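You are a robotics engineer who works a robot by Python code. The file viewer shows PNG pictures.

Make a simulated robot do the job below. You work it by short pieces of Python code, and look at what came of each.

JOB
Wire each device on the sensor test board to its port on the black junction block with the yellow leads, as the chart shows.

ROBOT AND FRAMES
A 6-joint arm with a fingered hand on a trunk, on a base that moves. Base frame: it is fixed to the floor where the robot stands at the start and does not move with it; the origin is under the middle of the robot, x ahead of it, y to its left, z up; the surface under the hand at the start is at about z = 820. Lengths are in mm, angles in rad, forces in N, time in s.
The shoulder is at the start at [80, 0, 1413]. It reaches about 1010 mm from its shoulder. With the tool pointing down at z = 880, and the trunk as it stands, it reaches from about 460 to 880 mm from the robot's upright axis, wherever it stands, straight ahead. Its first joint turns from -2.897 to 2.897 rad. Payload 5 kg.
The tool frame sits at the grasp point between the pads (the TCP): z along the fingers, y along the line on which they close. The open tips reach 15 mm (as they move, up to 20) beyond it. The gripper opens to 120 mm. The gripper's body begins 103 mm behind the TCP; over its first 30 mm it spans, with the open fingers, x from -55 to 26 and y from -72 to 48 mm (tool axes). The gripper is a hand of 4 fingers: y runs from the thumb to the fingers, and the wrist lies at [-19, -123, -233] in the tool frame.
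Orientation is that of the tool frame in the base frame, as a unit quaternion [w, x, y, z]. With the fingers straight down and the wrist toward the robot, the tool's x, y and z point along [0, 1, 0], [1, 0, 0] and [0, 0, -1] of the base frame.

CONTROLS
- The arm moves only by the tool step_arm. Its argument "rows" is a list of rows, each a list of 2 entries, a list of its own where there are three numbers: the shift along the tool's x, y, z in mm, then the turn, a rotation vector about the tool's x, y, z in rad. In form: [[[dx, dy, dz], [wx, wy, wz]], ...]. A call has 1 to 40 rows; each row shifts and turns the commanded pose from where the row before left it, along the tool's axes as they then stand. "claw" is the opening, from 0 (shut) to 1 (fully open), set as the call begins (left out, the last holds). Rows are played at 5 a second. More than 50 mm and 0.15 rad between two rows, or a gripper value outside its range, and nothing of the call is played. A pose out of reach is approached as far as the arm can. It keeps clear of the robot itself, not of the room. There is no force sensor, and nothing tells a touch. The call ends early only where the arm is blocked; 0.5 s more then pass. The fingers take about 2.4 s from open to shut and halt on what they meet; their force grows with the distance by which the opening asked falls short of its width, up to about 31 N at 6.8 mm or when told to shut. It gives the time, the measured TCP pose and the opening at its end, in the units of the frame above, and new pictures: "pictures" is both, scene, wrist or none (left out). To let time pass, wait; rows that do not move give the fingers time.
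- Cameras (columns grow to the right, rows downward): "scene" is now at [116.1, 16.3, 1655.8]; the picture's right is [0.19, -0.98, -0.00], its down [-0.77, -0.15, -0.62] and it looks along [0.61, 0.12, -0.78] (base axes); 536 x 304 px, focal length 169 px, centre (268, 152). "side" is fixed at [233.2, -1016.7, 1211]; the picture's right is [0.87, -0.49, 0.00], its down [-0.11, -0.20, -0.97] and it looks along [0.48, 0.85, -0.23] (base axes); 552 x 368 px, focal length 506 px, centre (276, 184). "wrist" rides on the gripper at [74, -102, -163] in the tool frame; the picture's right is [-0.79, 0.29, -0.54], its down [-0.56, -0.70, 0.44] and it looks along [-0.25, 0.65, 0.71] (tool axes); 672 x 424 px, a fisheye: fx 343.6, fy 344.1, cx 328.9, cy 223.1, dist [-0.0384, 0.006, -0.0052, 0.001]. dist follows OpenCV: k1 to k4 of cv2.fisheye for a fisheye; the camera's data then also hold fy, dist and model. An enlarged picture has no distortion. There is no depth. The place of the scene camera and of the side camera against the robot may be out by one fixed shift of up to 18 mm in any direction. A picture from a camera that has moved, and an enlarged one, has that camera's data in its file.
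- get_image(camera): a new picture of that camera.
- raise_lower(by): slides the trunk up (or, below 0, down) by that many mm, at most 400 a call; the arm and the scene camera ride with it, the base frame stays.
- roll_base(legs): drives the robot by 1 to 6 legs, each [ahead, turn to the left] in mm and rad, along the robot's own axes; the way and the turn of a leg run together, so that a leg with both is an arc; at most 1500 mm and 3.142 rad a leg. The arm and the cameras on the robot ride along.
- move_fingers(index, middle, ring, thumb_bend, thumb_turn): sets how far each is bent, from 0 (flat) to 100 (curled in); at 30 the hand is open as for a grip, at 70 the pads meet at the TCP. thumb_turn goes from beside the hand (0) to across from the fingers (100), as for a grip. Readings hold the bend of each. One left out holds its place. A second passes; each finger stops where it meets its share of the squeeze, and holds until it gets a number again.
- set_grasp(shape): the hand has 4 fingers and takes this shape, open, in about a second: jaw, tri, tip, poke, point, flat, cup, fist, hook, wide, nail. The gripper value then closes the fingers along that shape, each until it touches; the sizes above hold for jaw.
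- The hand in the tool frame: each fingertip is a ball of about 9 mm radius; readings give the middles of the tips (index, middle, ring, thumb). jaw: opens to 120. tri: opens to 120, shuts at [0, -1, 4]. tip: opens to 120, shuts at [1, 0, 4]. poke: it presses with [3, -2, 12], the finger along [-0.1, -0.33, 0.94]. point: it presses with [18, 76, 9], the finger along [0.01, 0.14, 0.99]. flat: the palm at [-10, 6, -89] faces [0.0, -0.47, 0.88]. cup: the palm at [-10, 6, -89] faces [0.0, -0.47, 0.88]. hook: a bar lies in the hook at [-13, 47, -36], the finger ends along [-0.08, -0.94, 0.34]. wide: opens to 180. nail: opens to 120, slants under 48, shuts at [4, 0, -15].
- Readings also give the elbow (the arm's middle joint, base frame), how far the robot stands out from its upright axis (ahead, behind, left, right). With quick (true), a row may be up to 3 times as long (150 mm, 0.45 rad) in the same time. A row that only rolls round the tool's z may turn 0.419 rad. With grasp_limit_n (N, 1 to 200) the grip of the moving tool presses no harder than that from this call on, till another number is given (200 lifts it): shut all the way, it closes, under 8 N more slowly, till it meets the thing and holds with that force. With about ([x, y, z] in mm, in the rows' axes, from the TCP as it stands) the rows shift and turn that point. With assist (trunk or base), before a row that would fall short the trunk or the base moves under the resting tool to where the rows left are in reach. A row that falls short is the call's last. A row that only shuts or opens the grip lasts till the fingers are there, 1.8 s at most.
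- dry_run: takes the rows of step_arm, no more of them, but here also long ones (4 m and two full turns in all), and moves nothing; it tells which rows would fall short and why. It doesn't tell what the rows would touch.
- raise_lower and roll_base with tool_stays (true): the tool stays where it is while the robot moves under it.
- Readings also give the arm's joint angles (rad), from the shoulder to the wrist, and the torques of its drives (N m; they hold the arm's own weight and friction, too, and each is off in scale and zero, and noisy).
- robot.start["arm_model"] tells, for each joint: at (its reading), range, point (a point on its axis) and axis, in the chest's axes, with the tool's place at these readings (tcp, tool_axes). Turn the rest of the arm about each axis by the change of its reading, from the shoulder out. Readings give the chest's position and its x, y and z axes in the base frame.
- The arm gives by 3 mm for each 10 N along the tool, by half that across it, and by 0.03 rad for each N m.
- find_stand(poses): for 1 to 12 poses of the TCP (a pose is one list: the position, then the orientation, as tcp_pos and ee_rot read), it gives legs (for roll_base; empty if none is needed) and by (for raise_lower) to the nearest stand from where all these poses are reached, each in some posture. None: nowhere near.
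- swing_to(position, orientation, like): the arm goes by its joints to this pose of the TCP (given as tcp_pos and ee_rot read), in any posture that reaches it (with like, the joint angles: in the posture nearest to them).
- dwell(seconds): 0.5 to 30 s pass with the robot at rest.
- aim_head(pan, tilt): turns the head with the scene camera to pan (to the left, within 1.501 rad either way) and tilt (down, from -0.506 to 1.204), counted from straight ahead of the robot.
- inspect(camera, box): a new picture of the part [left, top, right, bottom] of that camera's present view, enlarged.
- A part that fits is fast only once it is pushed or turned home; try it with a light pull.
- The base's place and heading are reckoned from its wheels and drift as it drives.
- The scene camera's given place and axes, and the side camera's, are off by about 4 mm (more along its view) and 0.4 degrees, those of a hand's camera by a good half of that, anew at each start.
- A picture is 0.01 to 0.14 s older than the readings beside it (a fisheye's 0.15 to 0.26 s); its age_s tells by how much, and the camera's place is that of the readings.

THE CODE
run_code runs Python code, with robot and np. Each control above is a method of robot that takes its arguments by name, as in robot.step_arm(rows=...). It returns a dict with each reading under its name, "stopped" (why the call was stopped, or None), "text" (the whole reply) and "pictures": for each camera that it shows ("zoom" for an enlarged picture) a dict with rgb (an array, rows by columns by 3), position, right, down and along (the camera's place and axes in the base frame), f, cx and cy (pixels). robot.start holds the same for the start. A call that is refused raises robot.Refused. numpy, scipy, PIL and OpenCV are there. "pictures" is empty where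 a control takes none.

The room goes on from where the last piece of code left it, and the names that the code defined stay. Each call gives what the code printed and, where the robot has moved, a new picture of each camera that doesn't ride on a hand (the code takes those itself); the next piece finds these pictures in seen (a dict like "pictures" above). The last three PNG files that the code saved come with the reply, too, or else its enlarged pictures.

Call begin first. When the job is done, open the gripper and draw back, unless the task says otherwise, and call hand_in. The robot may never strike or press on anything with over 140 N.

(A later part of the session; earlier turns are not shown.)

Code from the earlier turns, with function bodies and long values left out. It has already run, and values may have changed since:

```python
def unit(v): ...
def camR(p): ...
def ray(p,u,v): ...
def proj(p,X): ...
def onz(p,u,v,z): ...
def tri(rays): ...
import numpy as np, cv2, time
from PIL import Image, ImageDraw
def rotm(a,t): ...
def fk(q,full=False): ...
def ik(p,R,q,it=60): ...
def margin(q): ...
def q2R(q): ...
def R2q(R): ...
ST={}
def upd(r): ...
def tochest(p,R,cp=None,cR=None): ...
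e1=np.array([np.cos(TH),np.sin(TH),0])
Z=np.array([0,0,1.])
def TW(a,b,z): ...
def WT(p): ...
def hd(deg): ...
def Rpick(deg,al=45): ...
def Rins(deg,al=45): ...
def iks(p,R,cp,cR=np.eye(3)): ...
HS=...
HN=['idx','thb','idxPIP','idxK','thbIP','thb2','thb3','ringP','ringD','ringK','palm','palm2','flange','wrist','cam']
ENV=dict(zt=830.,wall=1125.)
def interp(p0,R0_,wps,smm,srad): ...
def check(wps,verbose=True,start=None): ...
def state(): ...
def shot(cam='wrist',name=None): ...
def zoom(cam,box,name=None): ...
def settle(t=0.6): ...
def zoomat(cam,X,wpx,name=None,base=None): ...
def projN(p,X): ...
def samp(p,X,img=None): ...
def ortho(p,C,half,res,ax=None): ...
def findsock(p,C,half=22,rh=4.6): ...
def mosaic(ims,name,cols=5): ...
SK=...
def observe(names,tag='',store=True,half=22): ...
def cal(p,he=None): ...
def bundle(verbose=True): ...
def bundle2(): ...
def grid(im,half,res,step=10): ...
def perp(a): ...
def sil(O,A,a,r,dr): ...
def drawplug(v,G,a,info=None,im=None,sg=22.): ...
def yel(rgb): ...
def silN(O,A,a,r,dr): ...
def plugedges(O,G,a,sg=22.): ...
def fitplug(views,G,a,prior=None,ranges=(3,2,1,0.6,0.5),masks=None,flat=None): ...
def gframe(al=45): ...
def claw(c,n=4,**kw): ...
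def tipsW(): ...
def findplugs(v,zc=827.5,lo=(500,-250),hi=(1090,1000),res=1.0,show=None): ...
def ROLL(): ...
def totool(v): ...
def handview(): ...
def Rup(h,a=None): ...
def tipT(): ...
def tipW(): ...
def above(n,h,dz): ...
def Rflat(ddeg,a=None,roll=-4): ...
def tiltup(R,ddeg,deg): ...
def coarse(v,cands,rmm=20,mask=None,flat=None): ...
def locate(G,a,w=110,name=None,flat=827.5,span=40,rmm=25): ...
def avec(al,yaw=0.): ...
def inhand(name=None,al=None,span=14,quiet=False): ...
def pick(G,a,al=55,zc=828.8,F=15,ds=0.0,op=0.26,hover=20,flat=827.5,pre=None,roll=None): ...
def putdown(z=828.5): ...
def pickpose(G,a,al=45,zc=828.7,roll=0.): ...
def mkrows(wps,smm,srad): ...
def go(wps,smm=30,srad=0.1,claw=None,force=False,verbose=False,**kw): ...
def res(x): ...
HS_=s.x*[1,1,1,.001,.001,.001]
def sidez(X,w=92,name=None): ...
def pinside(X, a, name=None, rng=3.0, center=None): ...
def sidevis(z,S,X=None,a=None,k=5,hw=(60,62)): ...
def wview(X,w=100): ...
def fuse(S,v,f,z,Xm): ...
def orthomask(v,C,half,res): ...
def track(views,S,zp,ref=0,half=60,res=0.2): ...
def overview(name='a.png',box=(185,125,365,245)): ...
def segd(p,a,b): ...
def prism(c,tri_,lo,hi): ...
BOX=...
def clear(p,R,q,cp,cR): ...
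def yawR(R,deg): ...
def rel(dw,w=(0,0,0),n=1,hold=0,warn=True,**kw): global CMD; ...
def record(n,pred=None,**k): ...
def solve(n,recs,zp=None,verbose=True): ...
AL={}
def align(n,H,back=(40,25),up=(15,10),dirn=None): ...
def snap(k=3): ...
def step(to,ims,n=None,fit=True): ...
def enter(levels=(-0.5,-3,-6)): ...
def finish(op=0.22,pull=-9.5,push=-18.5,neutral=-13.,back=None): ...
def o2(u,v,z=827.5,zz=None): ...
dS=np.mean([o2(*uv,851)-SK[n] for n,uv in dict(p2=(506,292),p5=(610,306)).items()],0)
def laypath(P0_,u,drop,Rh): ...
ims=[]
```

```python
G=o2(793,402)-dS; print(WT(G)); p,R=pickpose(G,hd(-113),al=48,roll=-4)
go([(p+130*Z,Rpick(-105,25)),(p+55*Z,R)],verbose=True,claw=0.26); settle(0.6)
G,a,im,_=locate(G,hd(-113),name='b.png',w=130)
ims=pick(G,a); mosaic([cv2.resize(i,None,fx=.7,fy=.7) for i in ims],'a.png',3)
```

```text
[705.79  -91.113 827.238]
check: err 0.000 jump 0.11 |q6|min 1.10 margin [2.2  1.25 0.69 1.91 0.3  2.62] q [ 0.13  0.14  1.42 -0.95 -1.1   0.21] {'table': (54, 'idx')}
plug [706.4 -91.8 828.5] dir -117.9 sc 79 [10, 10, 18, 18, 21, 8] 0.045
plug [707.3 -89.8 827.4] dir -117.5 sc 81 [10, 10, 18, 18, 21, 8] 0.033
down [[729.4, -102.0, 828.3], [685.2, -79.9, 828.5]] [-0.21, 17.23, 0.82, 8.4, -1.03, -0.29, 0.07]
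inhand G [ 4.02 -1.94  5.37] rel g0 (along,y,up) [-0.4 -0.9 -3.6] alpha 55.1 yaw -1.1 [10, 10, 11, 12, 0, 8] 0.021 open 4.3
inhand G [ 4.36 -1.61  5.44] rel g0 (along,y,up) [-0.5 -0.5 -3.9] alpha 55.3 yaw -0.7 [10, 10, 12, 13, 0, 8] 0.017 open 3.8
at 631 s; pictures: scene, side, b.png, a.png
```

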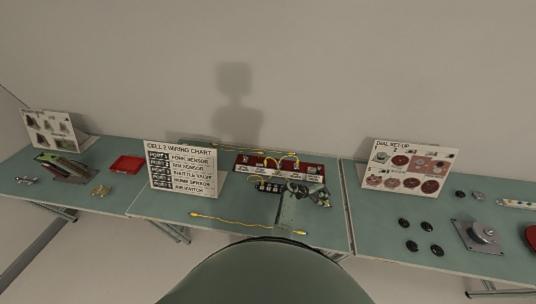

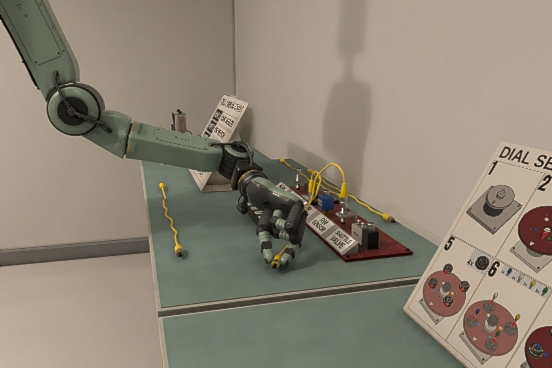

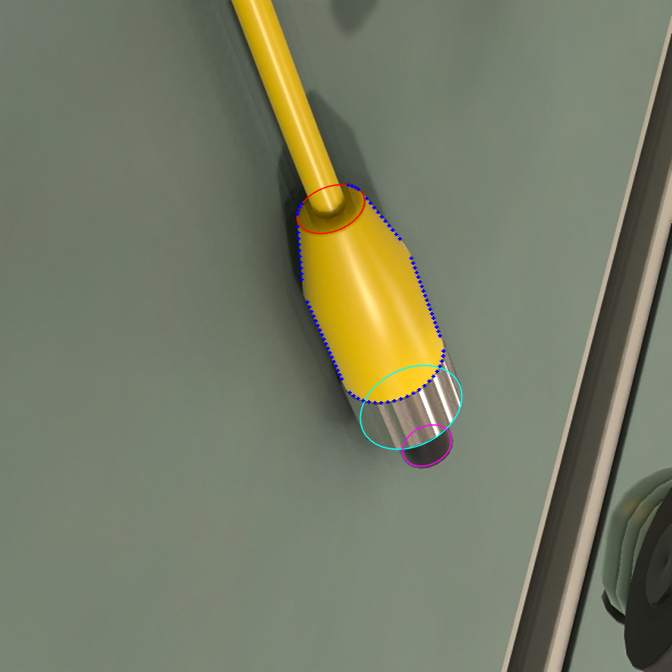

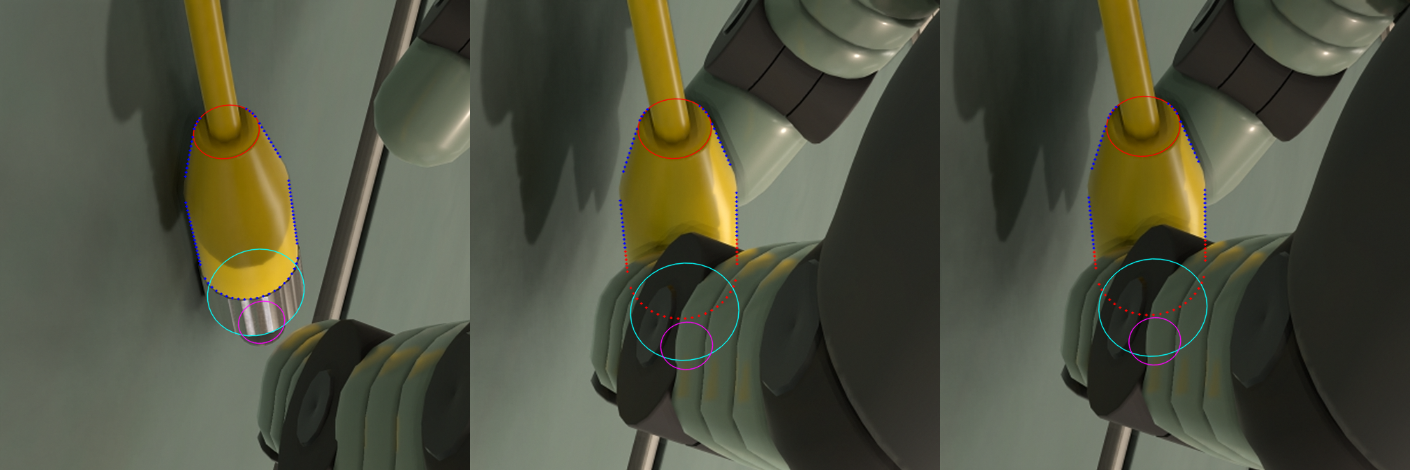

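```python
H=60; p,R=above('p2',H,40); pS=p-38*hd(H)
go([(TW(700,-70,960),Rpick(-112,35)),(TW(700,80,1070),Rpick(-110,5)),(pS+130*Z+15*e1,R),(pS,R)],smm=12,srad=0.05,verbose=True); settle(0.8); inhand(); shot('wrist','a.png'); sidez(SK['p2']+20*Z,name='b.png');
```

```text
check: err 0.000 jump 0.16 |q6|min 0.85 margin [2.67 1.05 0.37 1.79 0.3  2.23] q [ 0.03 -0.1   1.82  0.07 -0.85  0.74] {'table': (30, 'idx'), 'parts': (48, 'block:cam')}
inhand G [ 4.94 -1.24  5.68] rel g0 (along,y,up) [-0.9 -0.1 -4.4] alpha 51.5 yaw -3.6 [10, 10, 13, 13, 0, 7] 0.025 open 3.8
at 644 s; pictures: scene, side, a.png, b.png
```

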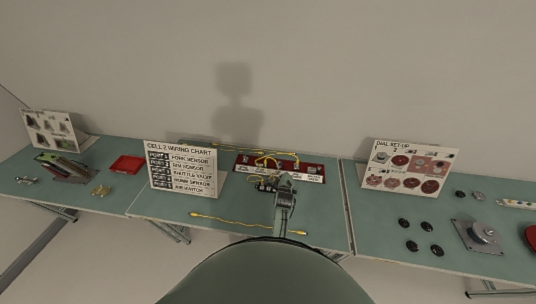

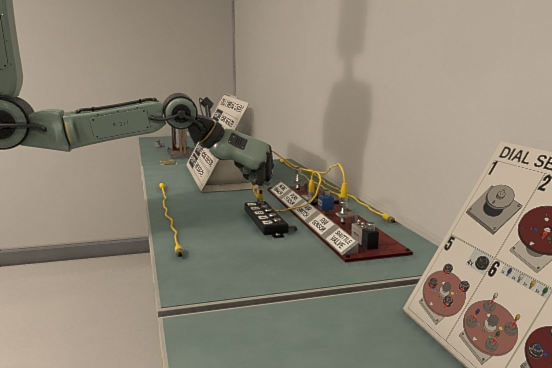

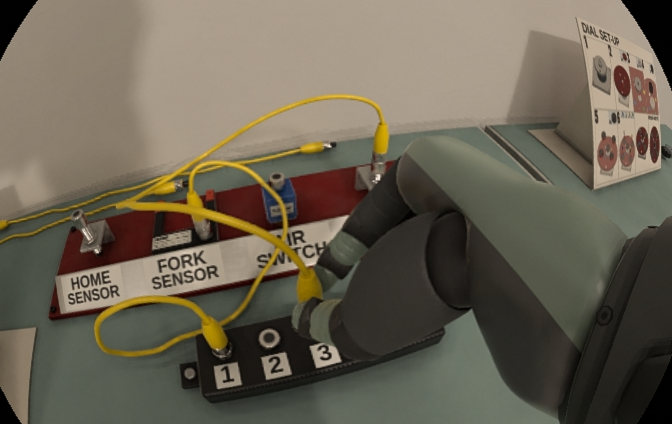

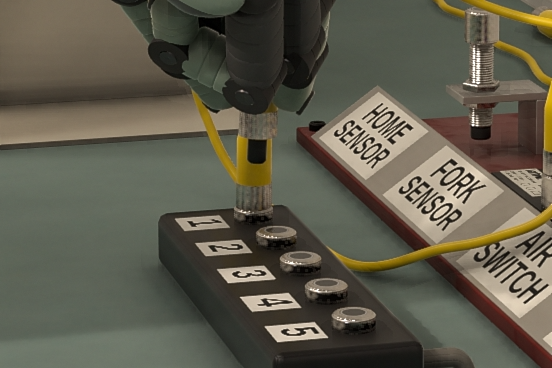

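```python
align('p2',H)
```

```text
0 tip-S [-17.   -35.58  13.89] cmd [-16.1 -36.1  13.3] sock True side 0.56 res 0.16 feat 27 al 51.4 [10, 10, 13, 13, 0, 7] dtip [ 0.2 -0.3 -0.1] axis [-0.002 -0.001]
1 tip-S [ -9.64 -22.78   8.44] cmd [ -8.6 -23.1   8.3] sock True side 0.62 res 0.21 feat 27 al 51.2 [10, 10, 13, 13, 0, 7] dtip [-0.1  0.2  0.1] axis [ 0.006 -0.011]
2 tip-S [ 1.03 -0.43  3.36] cmd [ 1.  -0.4  3.4] sock False side 0.84 res 0.10 feat 16 al 51.1 [10, 10, 13, 13, 0, 7] dtip [-0.1  0.1  0. ] axis [ 0.005 -0.012]
  bias [0.42 0.95 0.22] depth 1.02 cost/obs 0.48
at 650 s; pictures: scene, side, a.png
```

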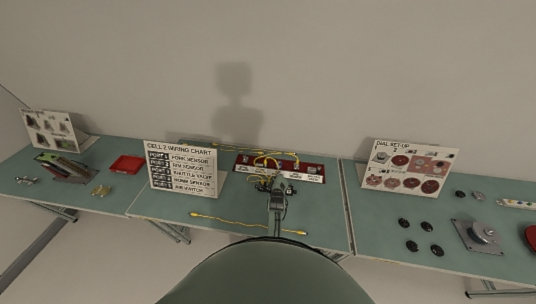

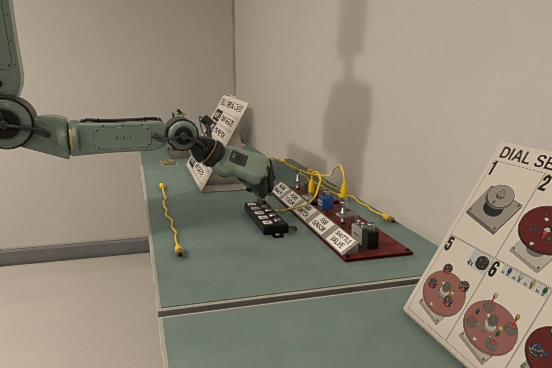

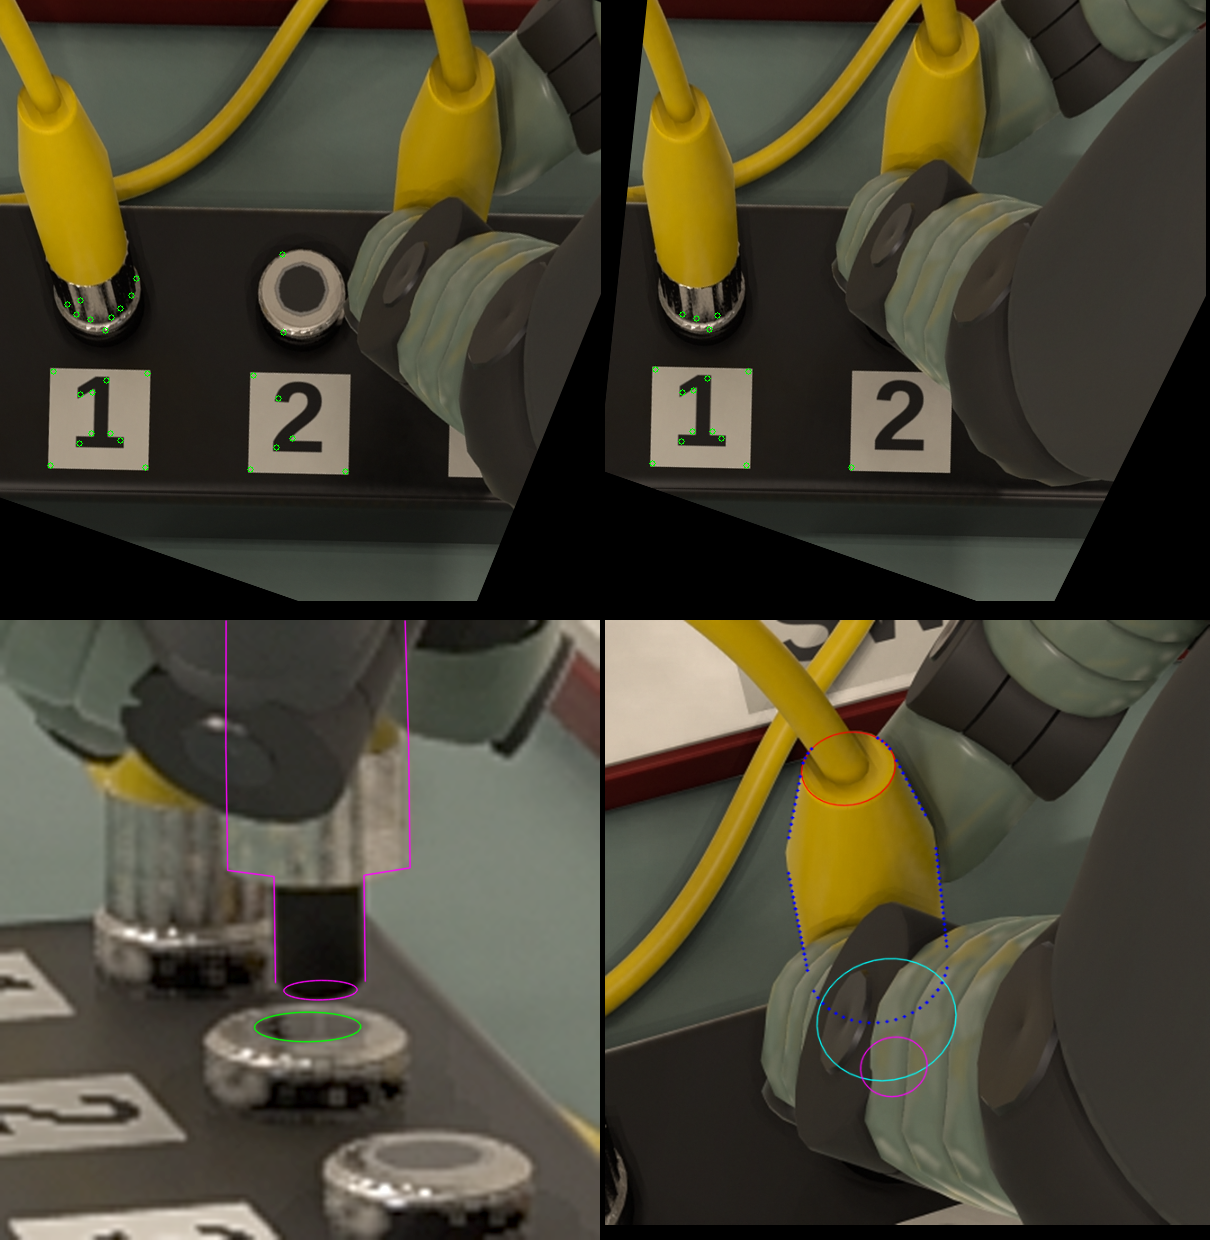

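```python
enter()
```

```text
cmd -0.5 dz read -0.8 tq [-0.5 -0.5 -0.1] ih [-0.8 -0.1 -4.3] al 51.1 yaw -2.7
cmd -3.0 dz read -2.7 tq [-3.  -1.5 -0.8] ih [-1.   0.1 -4.1] al 50.8 yaw -2.4
cmd -6.0 dz read -5.1 tq [-2.5 -2.1 -1.1] ih [-1.3  0.2 -4.4] al 50.6 yaw -2.1
at 655 s; pictures: scene, side, a.png
```

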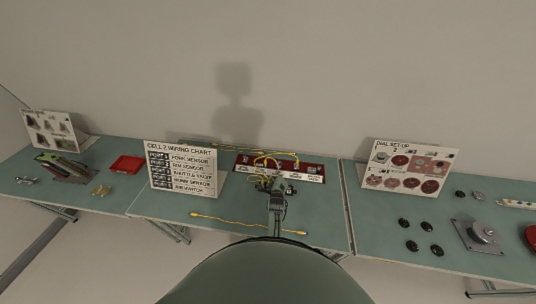

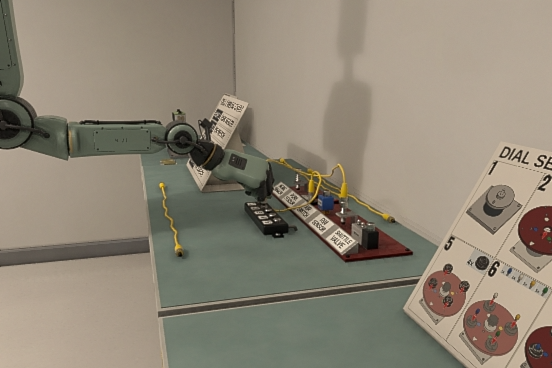

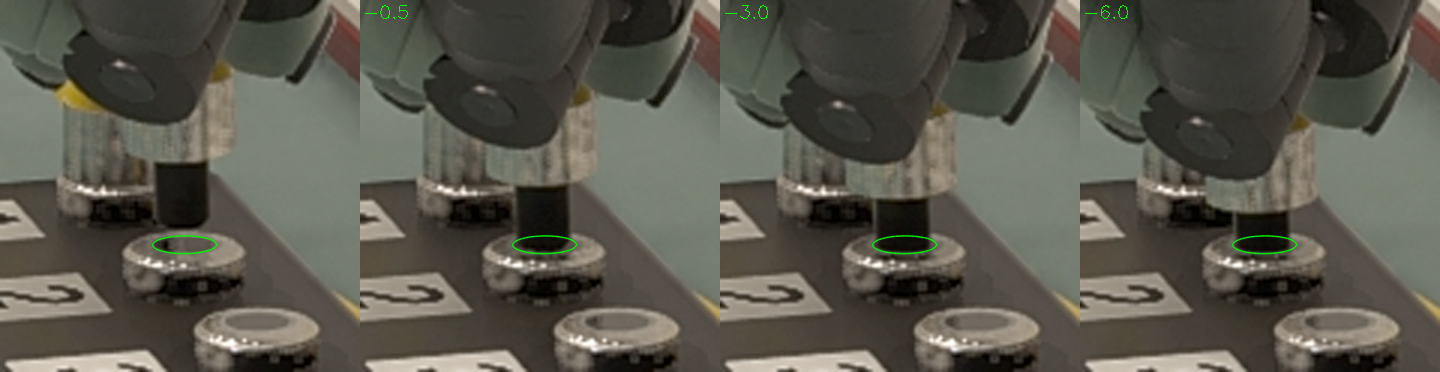

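```python
ims=[]
for l in (-10,-14,-17.5,-20.5): step(l,ims)
mosaic(ims,'a.png',4)
```

```text
cmd -10.0 dz read -6.0 tq [-3.9 -3.4 -1.7] ih [-1.6  0.3 -4.6] al 50.9 yaw -2.3
cmd -14.0 dz read -8.8 tq [-6.2 -5.5 -3. ] ih [-2.4  0.6 -5.1] al 48.9 yaw -3.4
cmd -17.5 dz read -11.3 tq [-5.9 -4.9 -2.7] ih [-2.4  0.6 -5.1] al 49.2 yaw -4.0
cmd -20.5 dz read -11.9 tq [-7.  -7.2 -3.5] ih [-2.7  0.5 -5. ] al 49.2 yaw -4.4
at 661 s; pictures: scene, side, a.png
```

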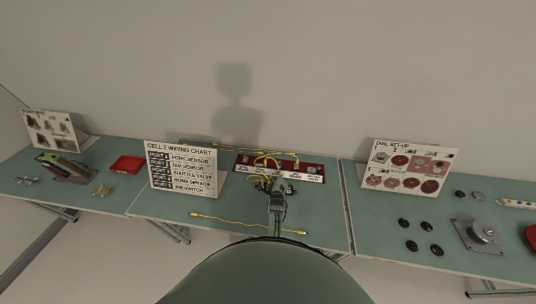

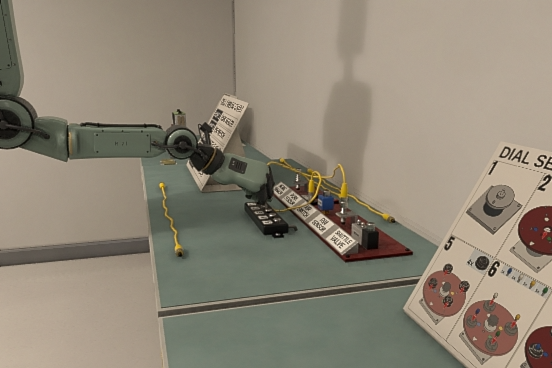

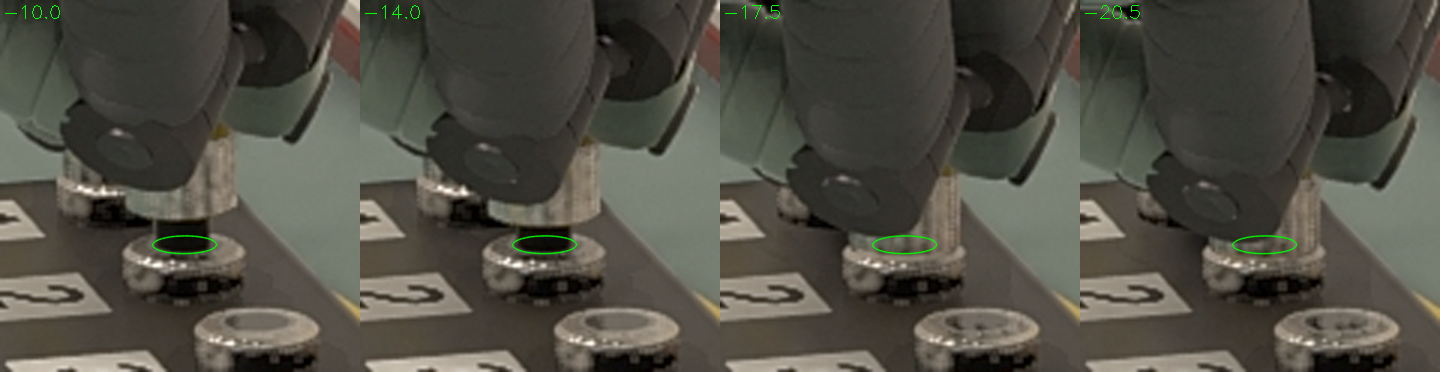

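```python
finish(pull=-10,push=-19.5)
go([(ST['p']+90*Z,ST['R']),(TW(740,-60,1080),Rins(90,70))]); settle(0.6); SC=overview('b.png'); zoom('side',[230,130,410,250],'c.png');
```

```text
cmd -10.0 dz read -12.4 tq [-2.1 -0.1 -0.4] ih [-1.2 -0.  -4.3] al 51.4 yaw -2.5
cmd -19.5 dz read -13.8 tq [-6.6 -5.2 -3. ] ih [-2.7  0.  -4.6] al 49.9 yaw -3.5
cmd -13.0 dz read -11.6 tq [-2.8 -1.7 -1. ] ih [-2.7  0.  -4.6] al 49.9 yaw -3.5
at 677 s; pictures: scene, side, a.png, b.png, c.png
```

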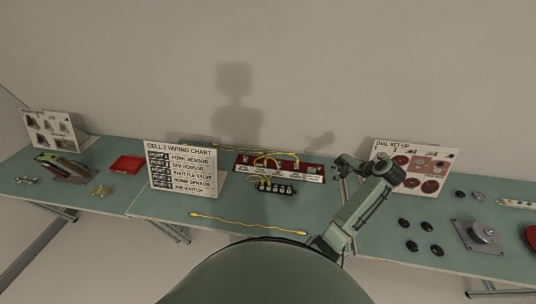

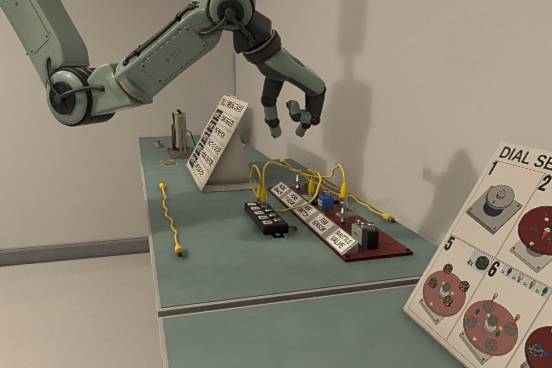

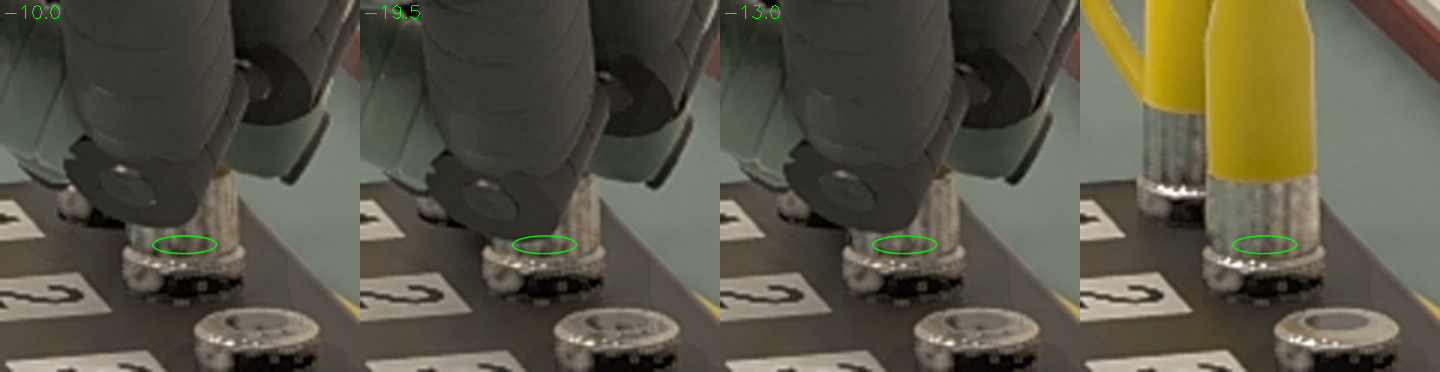

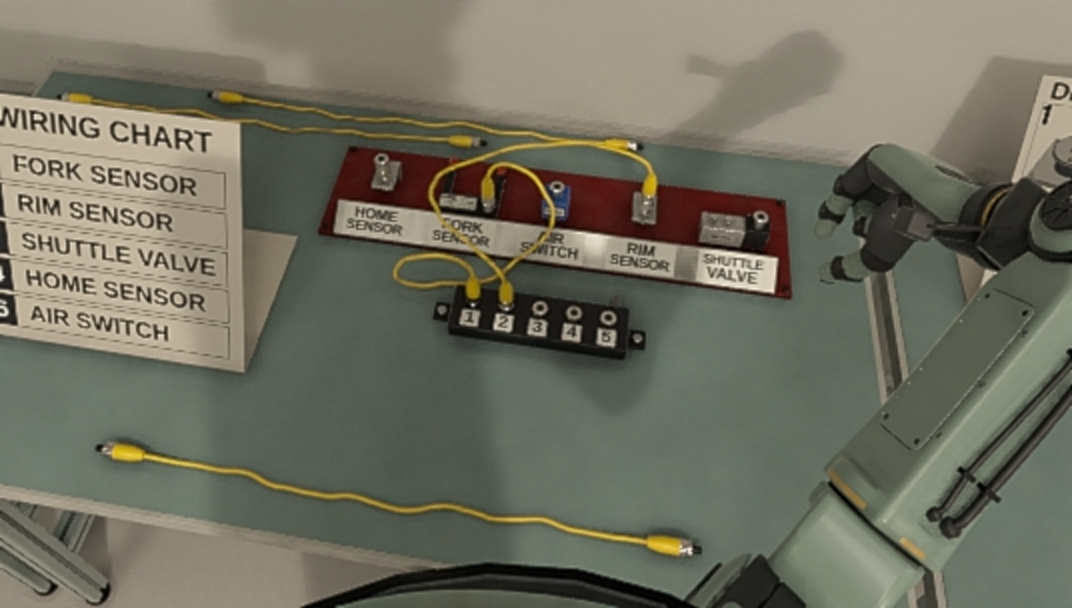

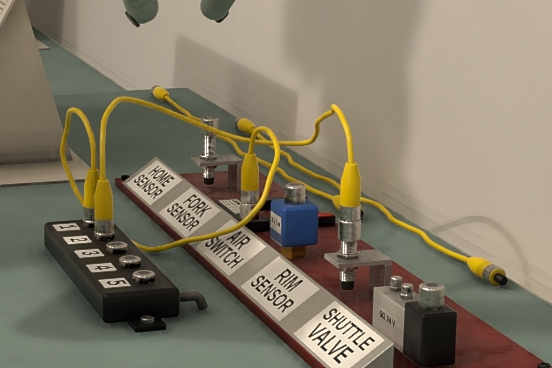

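```python
r=upd(robot.raise_lower(by=-150,tool_stays=True))
go([(TW(920,60,1080),Rins(90,80))],verbose=True); settle(0.6); Wa=cal(shot('wrist','b.png'))
G,a,im,_=locate(TW(1062,121,827),hd(-92)); GD,aD=G,a
G,a,im2,_=locate(TW(1038,343,827),hd(-92)); GE,aE=G,a
C=TW(1040,300,820); Image.fromarray(grid(ortho(Wa,C,(400,110),0.6),(400,110),0.6,20)).save('a.png'); mosaic([im,im2],'c.png',2)
```

```text
check: err 0.000 jump 0.05 |q6|min 1.72 margin [2.22 1.33 0.73 2.18 0.02 2.9 ] q [ 0.27  0.83  1.5   0.31 -1.72 -0.08] {}
plug [1059.8  120.1  826.8] dir -91.3 sc 75 [10, 10, 18, 18, 21, 6] 0.078
plug [1034.6  337.4  827.2] dir -90.3 sc 67 [10, 10, 18, 17, 18, 8] 0.072
at 683 s; pictures: scene, side, b.png, a.png, c.png
```

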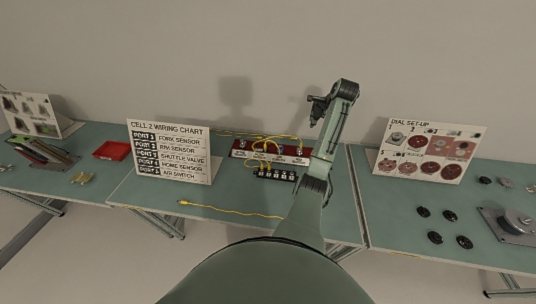

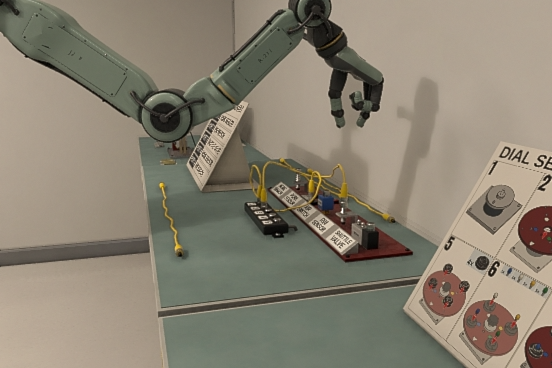

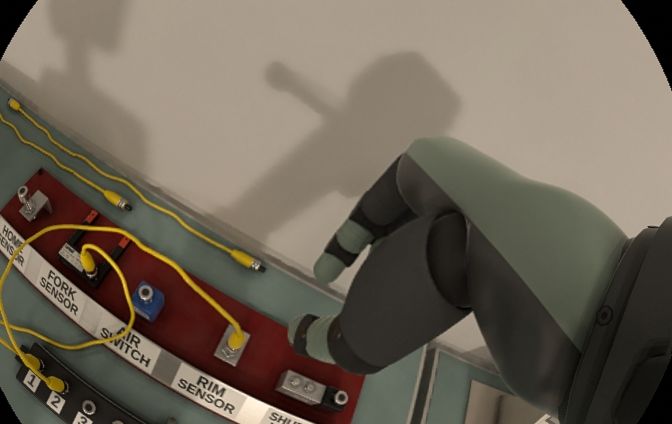

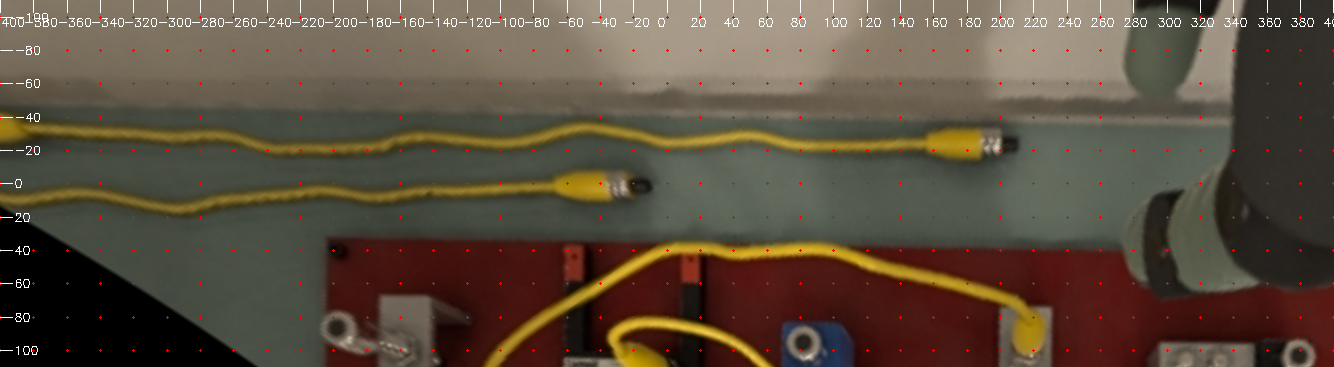

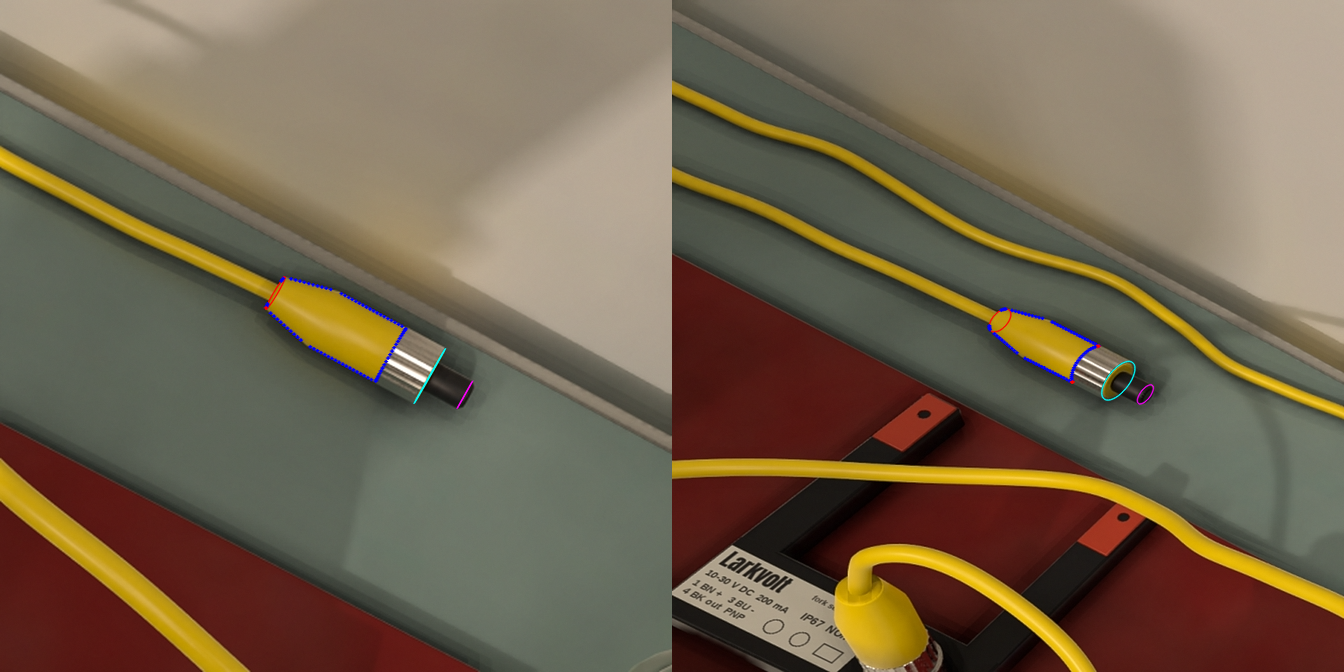

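```python
Xe=TW(1090,0,820); va=cal(zoomat('wrist',TW(1090,110,820),112,None,Wa)); Sd=cal(shot('side'),HS_)
go([(TW(700,-20,1010),Rins(90,55))],verbose=True); settle(0.6); Wb=cal(shot('wrist')); vb=cal(zoomat('wrist',TW(1090,110,820),112,None,Wb))
C=TW(1095,100,820); print(WT(va['position']),WT(vb['position']))
mosaic([grid(ortho(v,C,(50,45),0.15),(50,45),0.15,5) for v in (va,vb)],'a.png',2); Image.fromarray(Wb['rgb']).save('b.png')
```

```text
check: err 0.000 jump 0.05 |q6|min 1.74 margin [2.12 1.37 0.72 1.95 0.09 2.92] q [ 0.75  0.44  1.84  0.92 -1.92 -0.05] {}
[ 820.362  102.76  1254.873] [ 598.526  -57.083 1186.898]
at 686 s; pictures: scene, side, a.png, b.png
```

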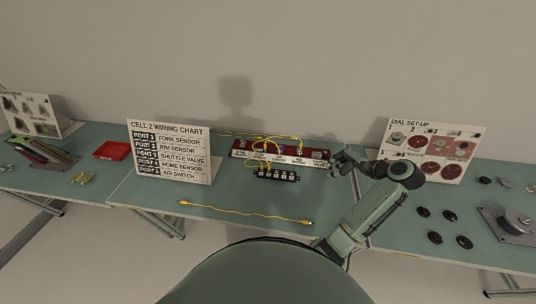

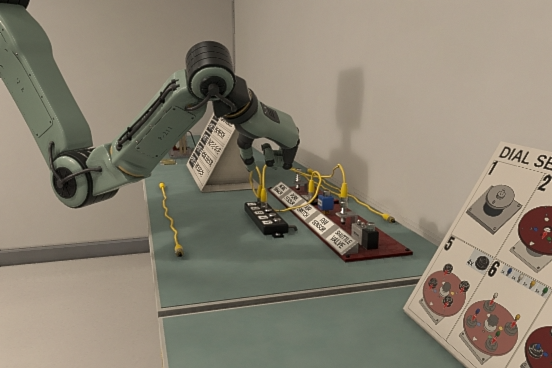

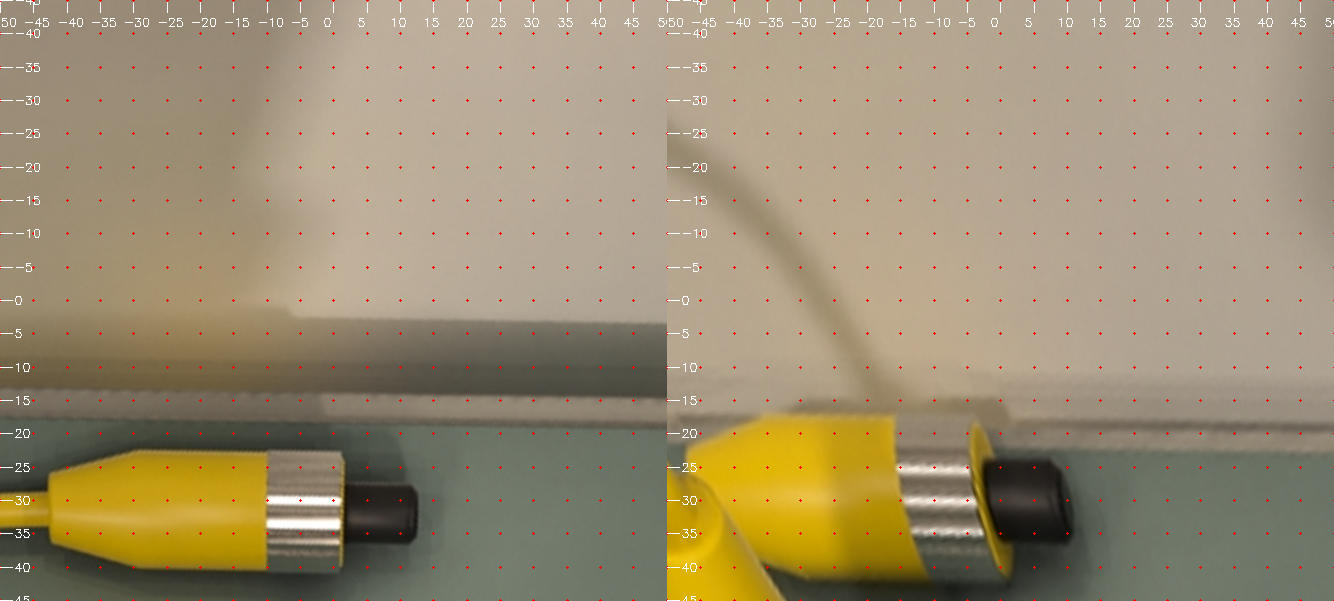

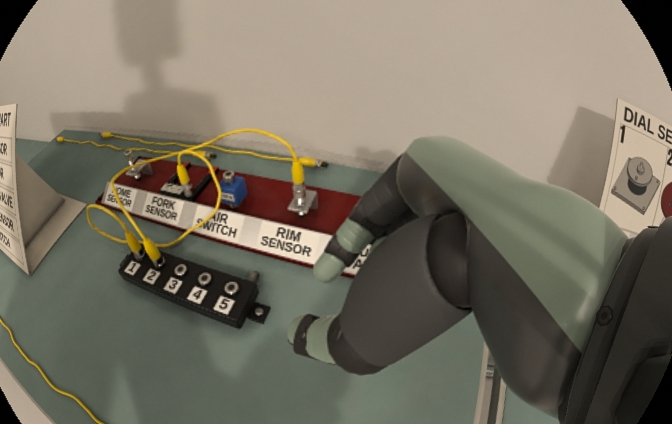

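```python
ENV['wall']=1099.
go([(TW(760,-20,1060),Rpick(-90,0))],verbose=True)
r=upd(robot.set_grasp(shape='point')); settle(0.6); print(ST['text'])
za=sidez(ST['p']+50*Z,130); shot('wrist','b.png'); Image.fromarray(za['rgb']).save('a.png')
```

```text
check: err 0.000 jump 0.09 |q6|min 1.92 margin [2.15 1.59 0.55 2.01 0.03 2.74] q [ 0.45  0.57  2.01  0.3  -1.97 -0.26] {}
time_s: 689.6
tcp_pos: [736.9, -184.8, 1059.8]
ee_rot: [-0.001, 0.78, 0.625, 0.001]
opening: 115.1
shape: point
bend: [28.0, 100.0, 100.0, 100.0, 87.0]
fingertips: [[18.2, 75.0, -0.2], [-12.0, -8.9, -68.3], [-32.8, -11.3, -74.2], [21.9, 36.9, -31.6]]
joint angles: [0.452, 0.571, 0.0, 2.014, 0.3, -1.976, -0.258]
joint torques: [0.02, 23.16, 1.07, 6.97, 0.41, 1.64, -0.06]
elbow: [446.9, -42.1, 1027.8]
trunk travel left (down, up): [-627.0, 213.0]
robot x, y, heading: [176.3, 136.9, -0.236]
stands out: [708.0, 296.0, 338.0, 338.0]
chest position: [174.4, 135.3, 1346.9]
chest axes: [[0.9728, -0.2318, 0.0], [0.2318, 0.9728, 0.0001], [0.0, -0.0001, 1.0]]
head pan, tilt: [0.15, 0.85]
at 690 s; pictures: scene, side, b.png, a.png
```

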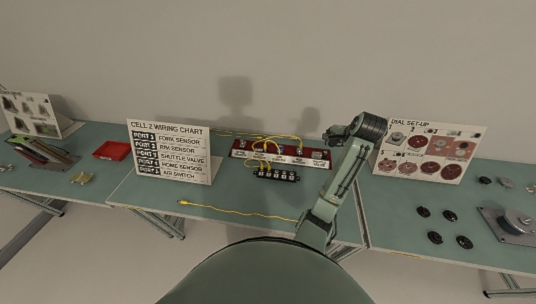

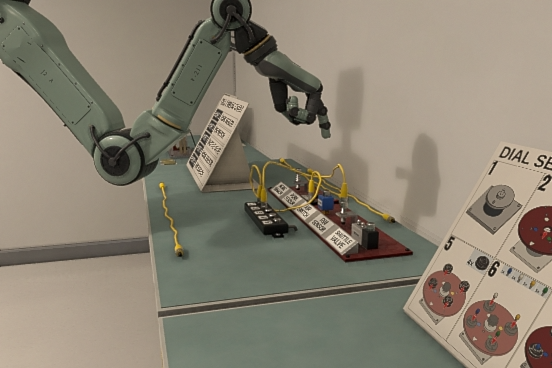

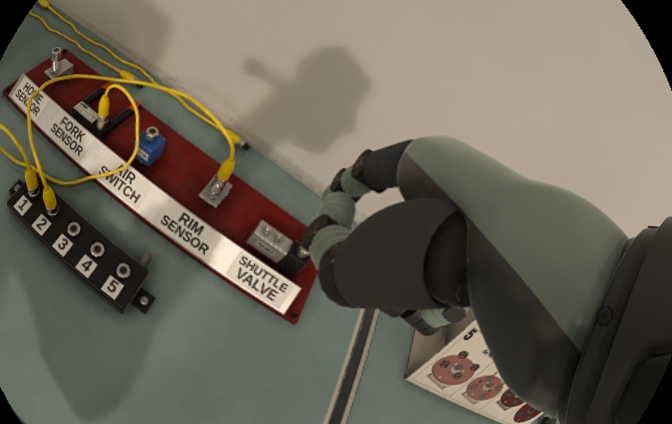

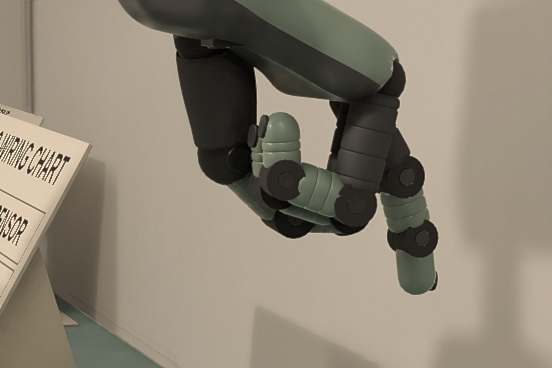

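```python
HS_TIP=HS.copy(); HN_TIP=list(HN)
HS_PT=np.array([[18,75,0,10],[16,73,-25,10],[14,69,-52,11],[8,47,-105,18],[22,37,-32,11],[20,10,-32,12],[12,-20,-55,14],[0,-42,-100,22],[-36,40,-45,12],[-35,3,-50,12],[-38,45,-105,18],[-15,0,-125,40],[-19,-60,-160,45],[-19,-90,-195,45],[-19,-123,-233,65],[74,-102,-163,25]],float)
HN_PT=['idx','idxD','idxP','idxK','thb','thbIP','thb2','thb3','ringP','ringD','ringK','palm','palm2','flange','wrist','cam']
HS,HN=HS_PT,HN_PT
tipP=np.array([18.2,75,-0.2])
def Rpt(yaw,al,roll):
    R=Rpick(-90+yaw,al); return rotm(hd(-90+yaw),np.radians(roll))@R
best=[]
cp=ST['cp'].copy()
for yaw in (0,10,20,30):
  for al in (-20,-10,0,10,20):
    for roll in (-8,0,8,16):
        R=Rpt(yaw,al,roll); w=99;o=99;nm=''
        for ee in (1078,1056):
            p=TW(ee,124,830)-R@tipP
            for n,s in zip(HN[1:],HS[1:]):
                c=WT(p+R@s[:3]); w=min(w,1099-c[0]-s[3])
                S=WT(SK['rim']); d=np.hypot(np.hypot(*(c-S)[:2])-8,max(0,c[2]-975))-s[3]
                d2=min(np.linalg.norm(c-np.clip(c,lo,hi))-s[3] for lo,hi in BOX.values())
                if min(d,d2)<o:o=min(d,d2);nm=n
        best.append((round(min(w+4,o)),round(w),round(o),nm,yaw,al,roll))
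for b in sorted(best,reverse=True)[:8]: print(b)
```

```text
(13, 9, 19, 'palm2', 0, 20, -8)
(10, 6, 21, 'thb3', 10, -20, -8)
(9, 7, 9, 'palm2', 10, -10, -8)
(8, 13, 8, 'palm2', 0, 20, 0)
(7, 3, 10, 'thb2', 30, -10, 8)
(5, 16, 5, 'palm2', 0, 20, 8)
(5, 11, 5, 'palm2', 10, 20, -8)
(5, 1, 8, 'cam', 20, -20, 0)
at 690 s; pictures: none, as the robot has not moved
```

```python
R=Rpt(4,-20,-6); p=TW(1078.5,124,831)-R@tipP
r=upd(robot.raise_lower(by=-30,tool_stays=True))
go([(p+190*Z-40*e1,R),(p+120*Z-8*e1,R),(p+35*Z,R)],smm=15,verbose=True); settle(0.6)
tp=ST['p']+ST['R']@np.array(ST['fingertips'][0]); print(WT(tp))
G,a,im,_=locate(GD,aD,name='b.png',span=8,rmm=10); sidez(tp,name='a.png');
```

```text
check: err 0.001 jump 0.26 |q6|min 0.96 margin [2.43 1.01 0.17 2.32 0.02 2.6 ] q [ 0.23  1.15  0.21  0.54 -0.96 -0.4 ] {'table': (36, 'idx'), 'wall': (9, 'idxD'), 'sock': (35, 'rim:thb3')}
[1077.369  123.489  865.096]
plug [1058.9  120.6  827.4] dir -91.5 sc 26 [8, 10, 0, 2, 0, 8] 0.036
at 697 s; pictures: scene, side, b.png, a.png
```

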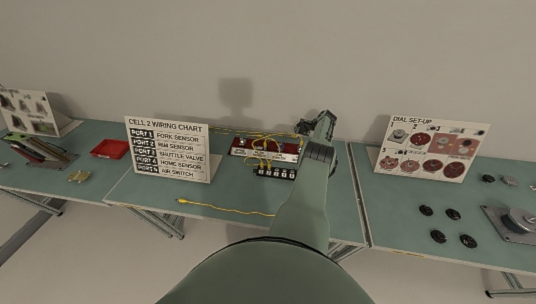

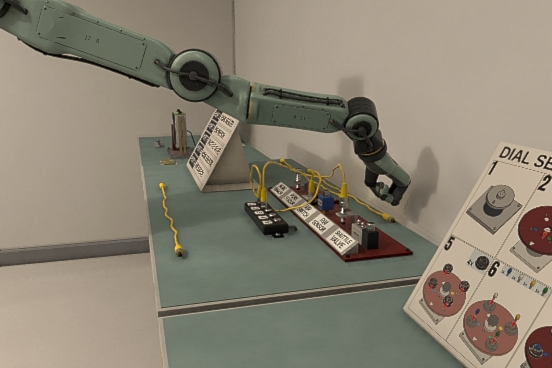

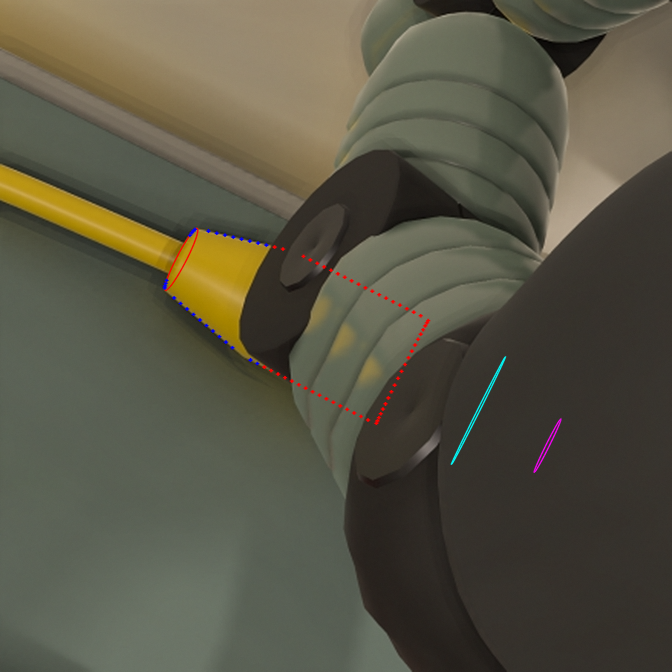

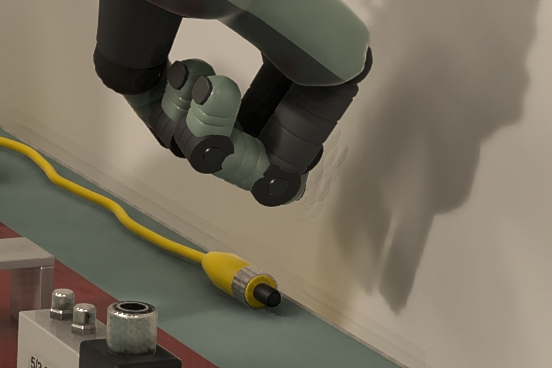

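```python
rel(-12*e1,n=2); r=upd(robot.raise_lower(by=-80,tool_stays=True)); settle(0.6); state()
go([(p+30*Z,R),(p+10*Z,R),(p+0.5*Z,R)],smm=4,verbose=True); settle(0.6); tp=ST['p']+ST['R']@np.array(ST['fingertips'][0]); print(WT(tp),ST['joint torques']); za=sidez(tp)
rel(-22*e1,n=14); settle(0.6); tp2=ST['p']+ST['R']@np.array(ST['fingertips'][0]); print(WT(tp2),ST['joint torques']); zb=sidez(tp)
rel(4*e1+2*Z,n=2); rel(60*Z,n=6); settle(0.6); zc=sidez(tp); mosaic([za['rgb'],zb['rgb'],zc['rgb']],'a.png',3)
G,a,im,_=locate(TW(1040,120,827),aD,name='b.png'); GD,aD=G,a
```

```text
t 700.3 TCP(table) [993.5 100.2 867. ] open 115.1 q [ 0.236  0.977  0.81   0.447 -1.342 -0.19 ] chest z 1251.9 tips [18.2, 75.0, -0.2] [21.9, 36.9, -31.6]
check: err 0.000 jump 0.14 |q6|min 1.19 margin [2.63 1.13 0.55 2.39 0.74 2.74] q [ 0.23  1.04  0.58  0.47 -1.19 -0.26] {'table': (1, 'idx'), 'wall': (9, 'idxD'), 'parts': (28, 'board:ringD'), 'sock': (26, 'rim:thb3')}
[1077.753  124.991  831.035] [0.05, 33.19, 0.88, 9.49, 0.84, 1.02, -0.02]
[1054.629  122.536  829.346] [0.03, 32.82, 1.16, 9.35, 0.79, 0.89, -0.07]
plug [1039.6  122.8  826.9] dir -96.4 sc 47 [7, 10, 0, 18, 0, 8] 0.029
at 710 s; pictures: scene, side, a.png, b.png
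```

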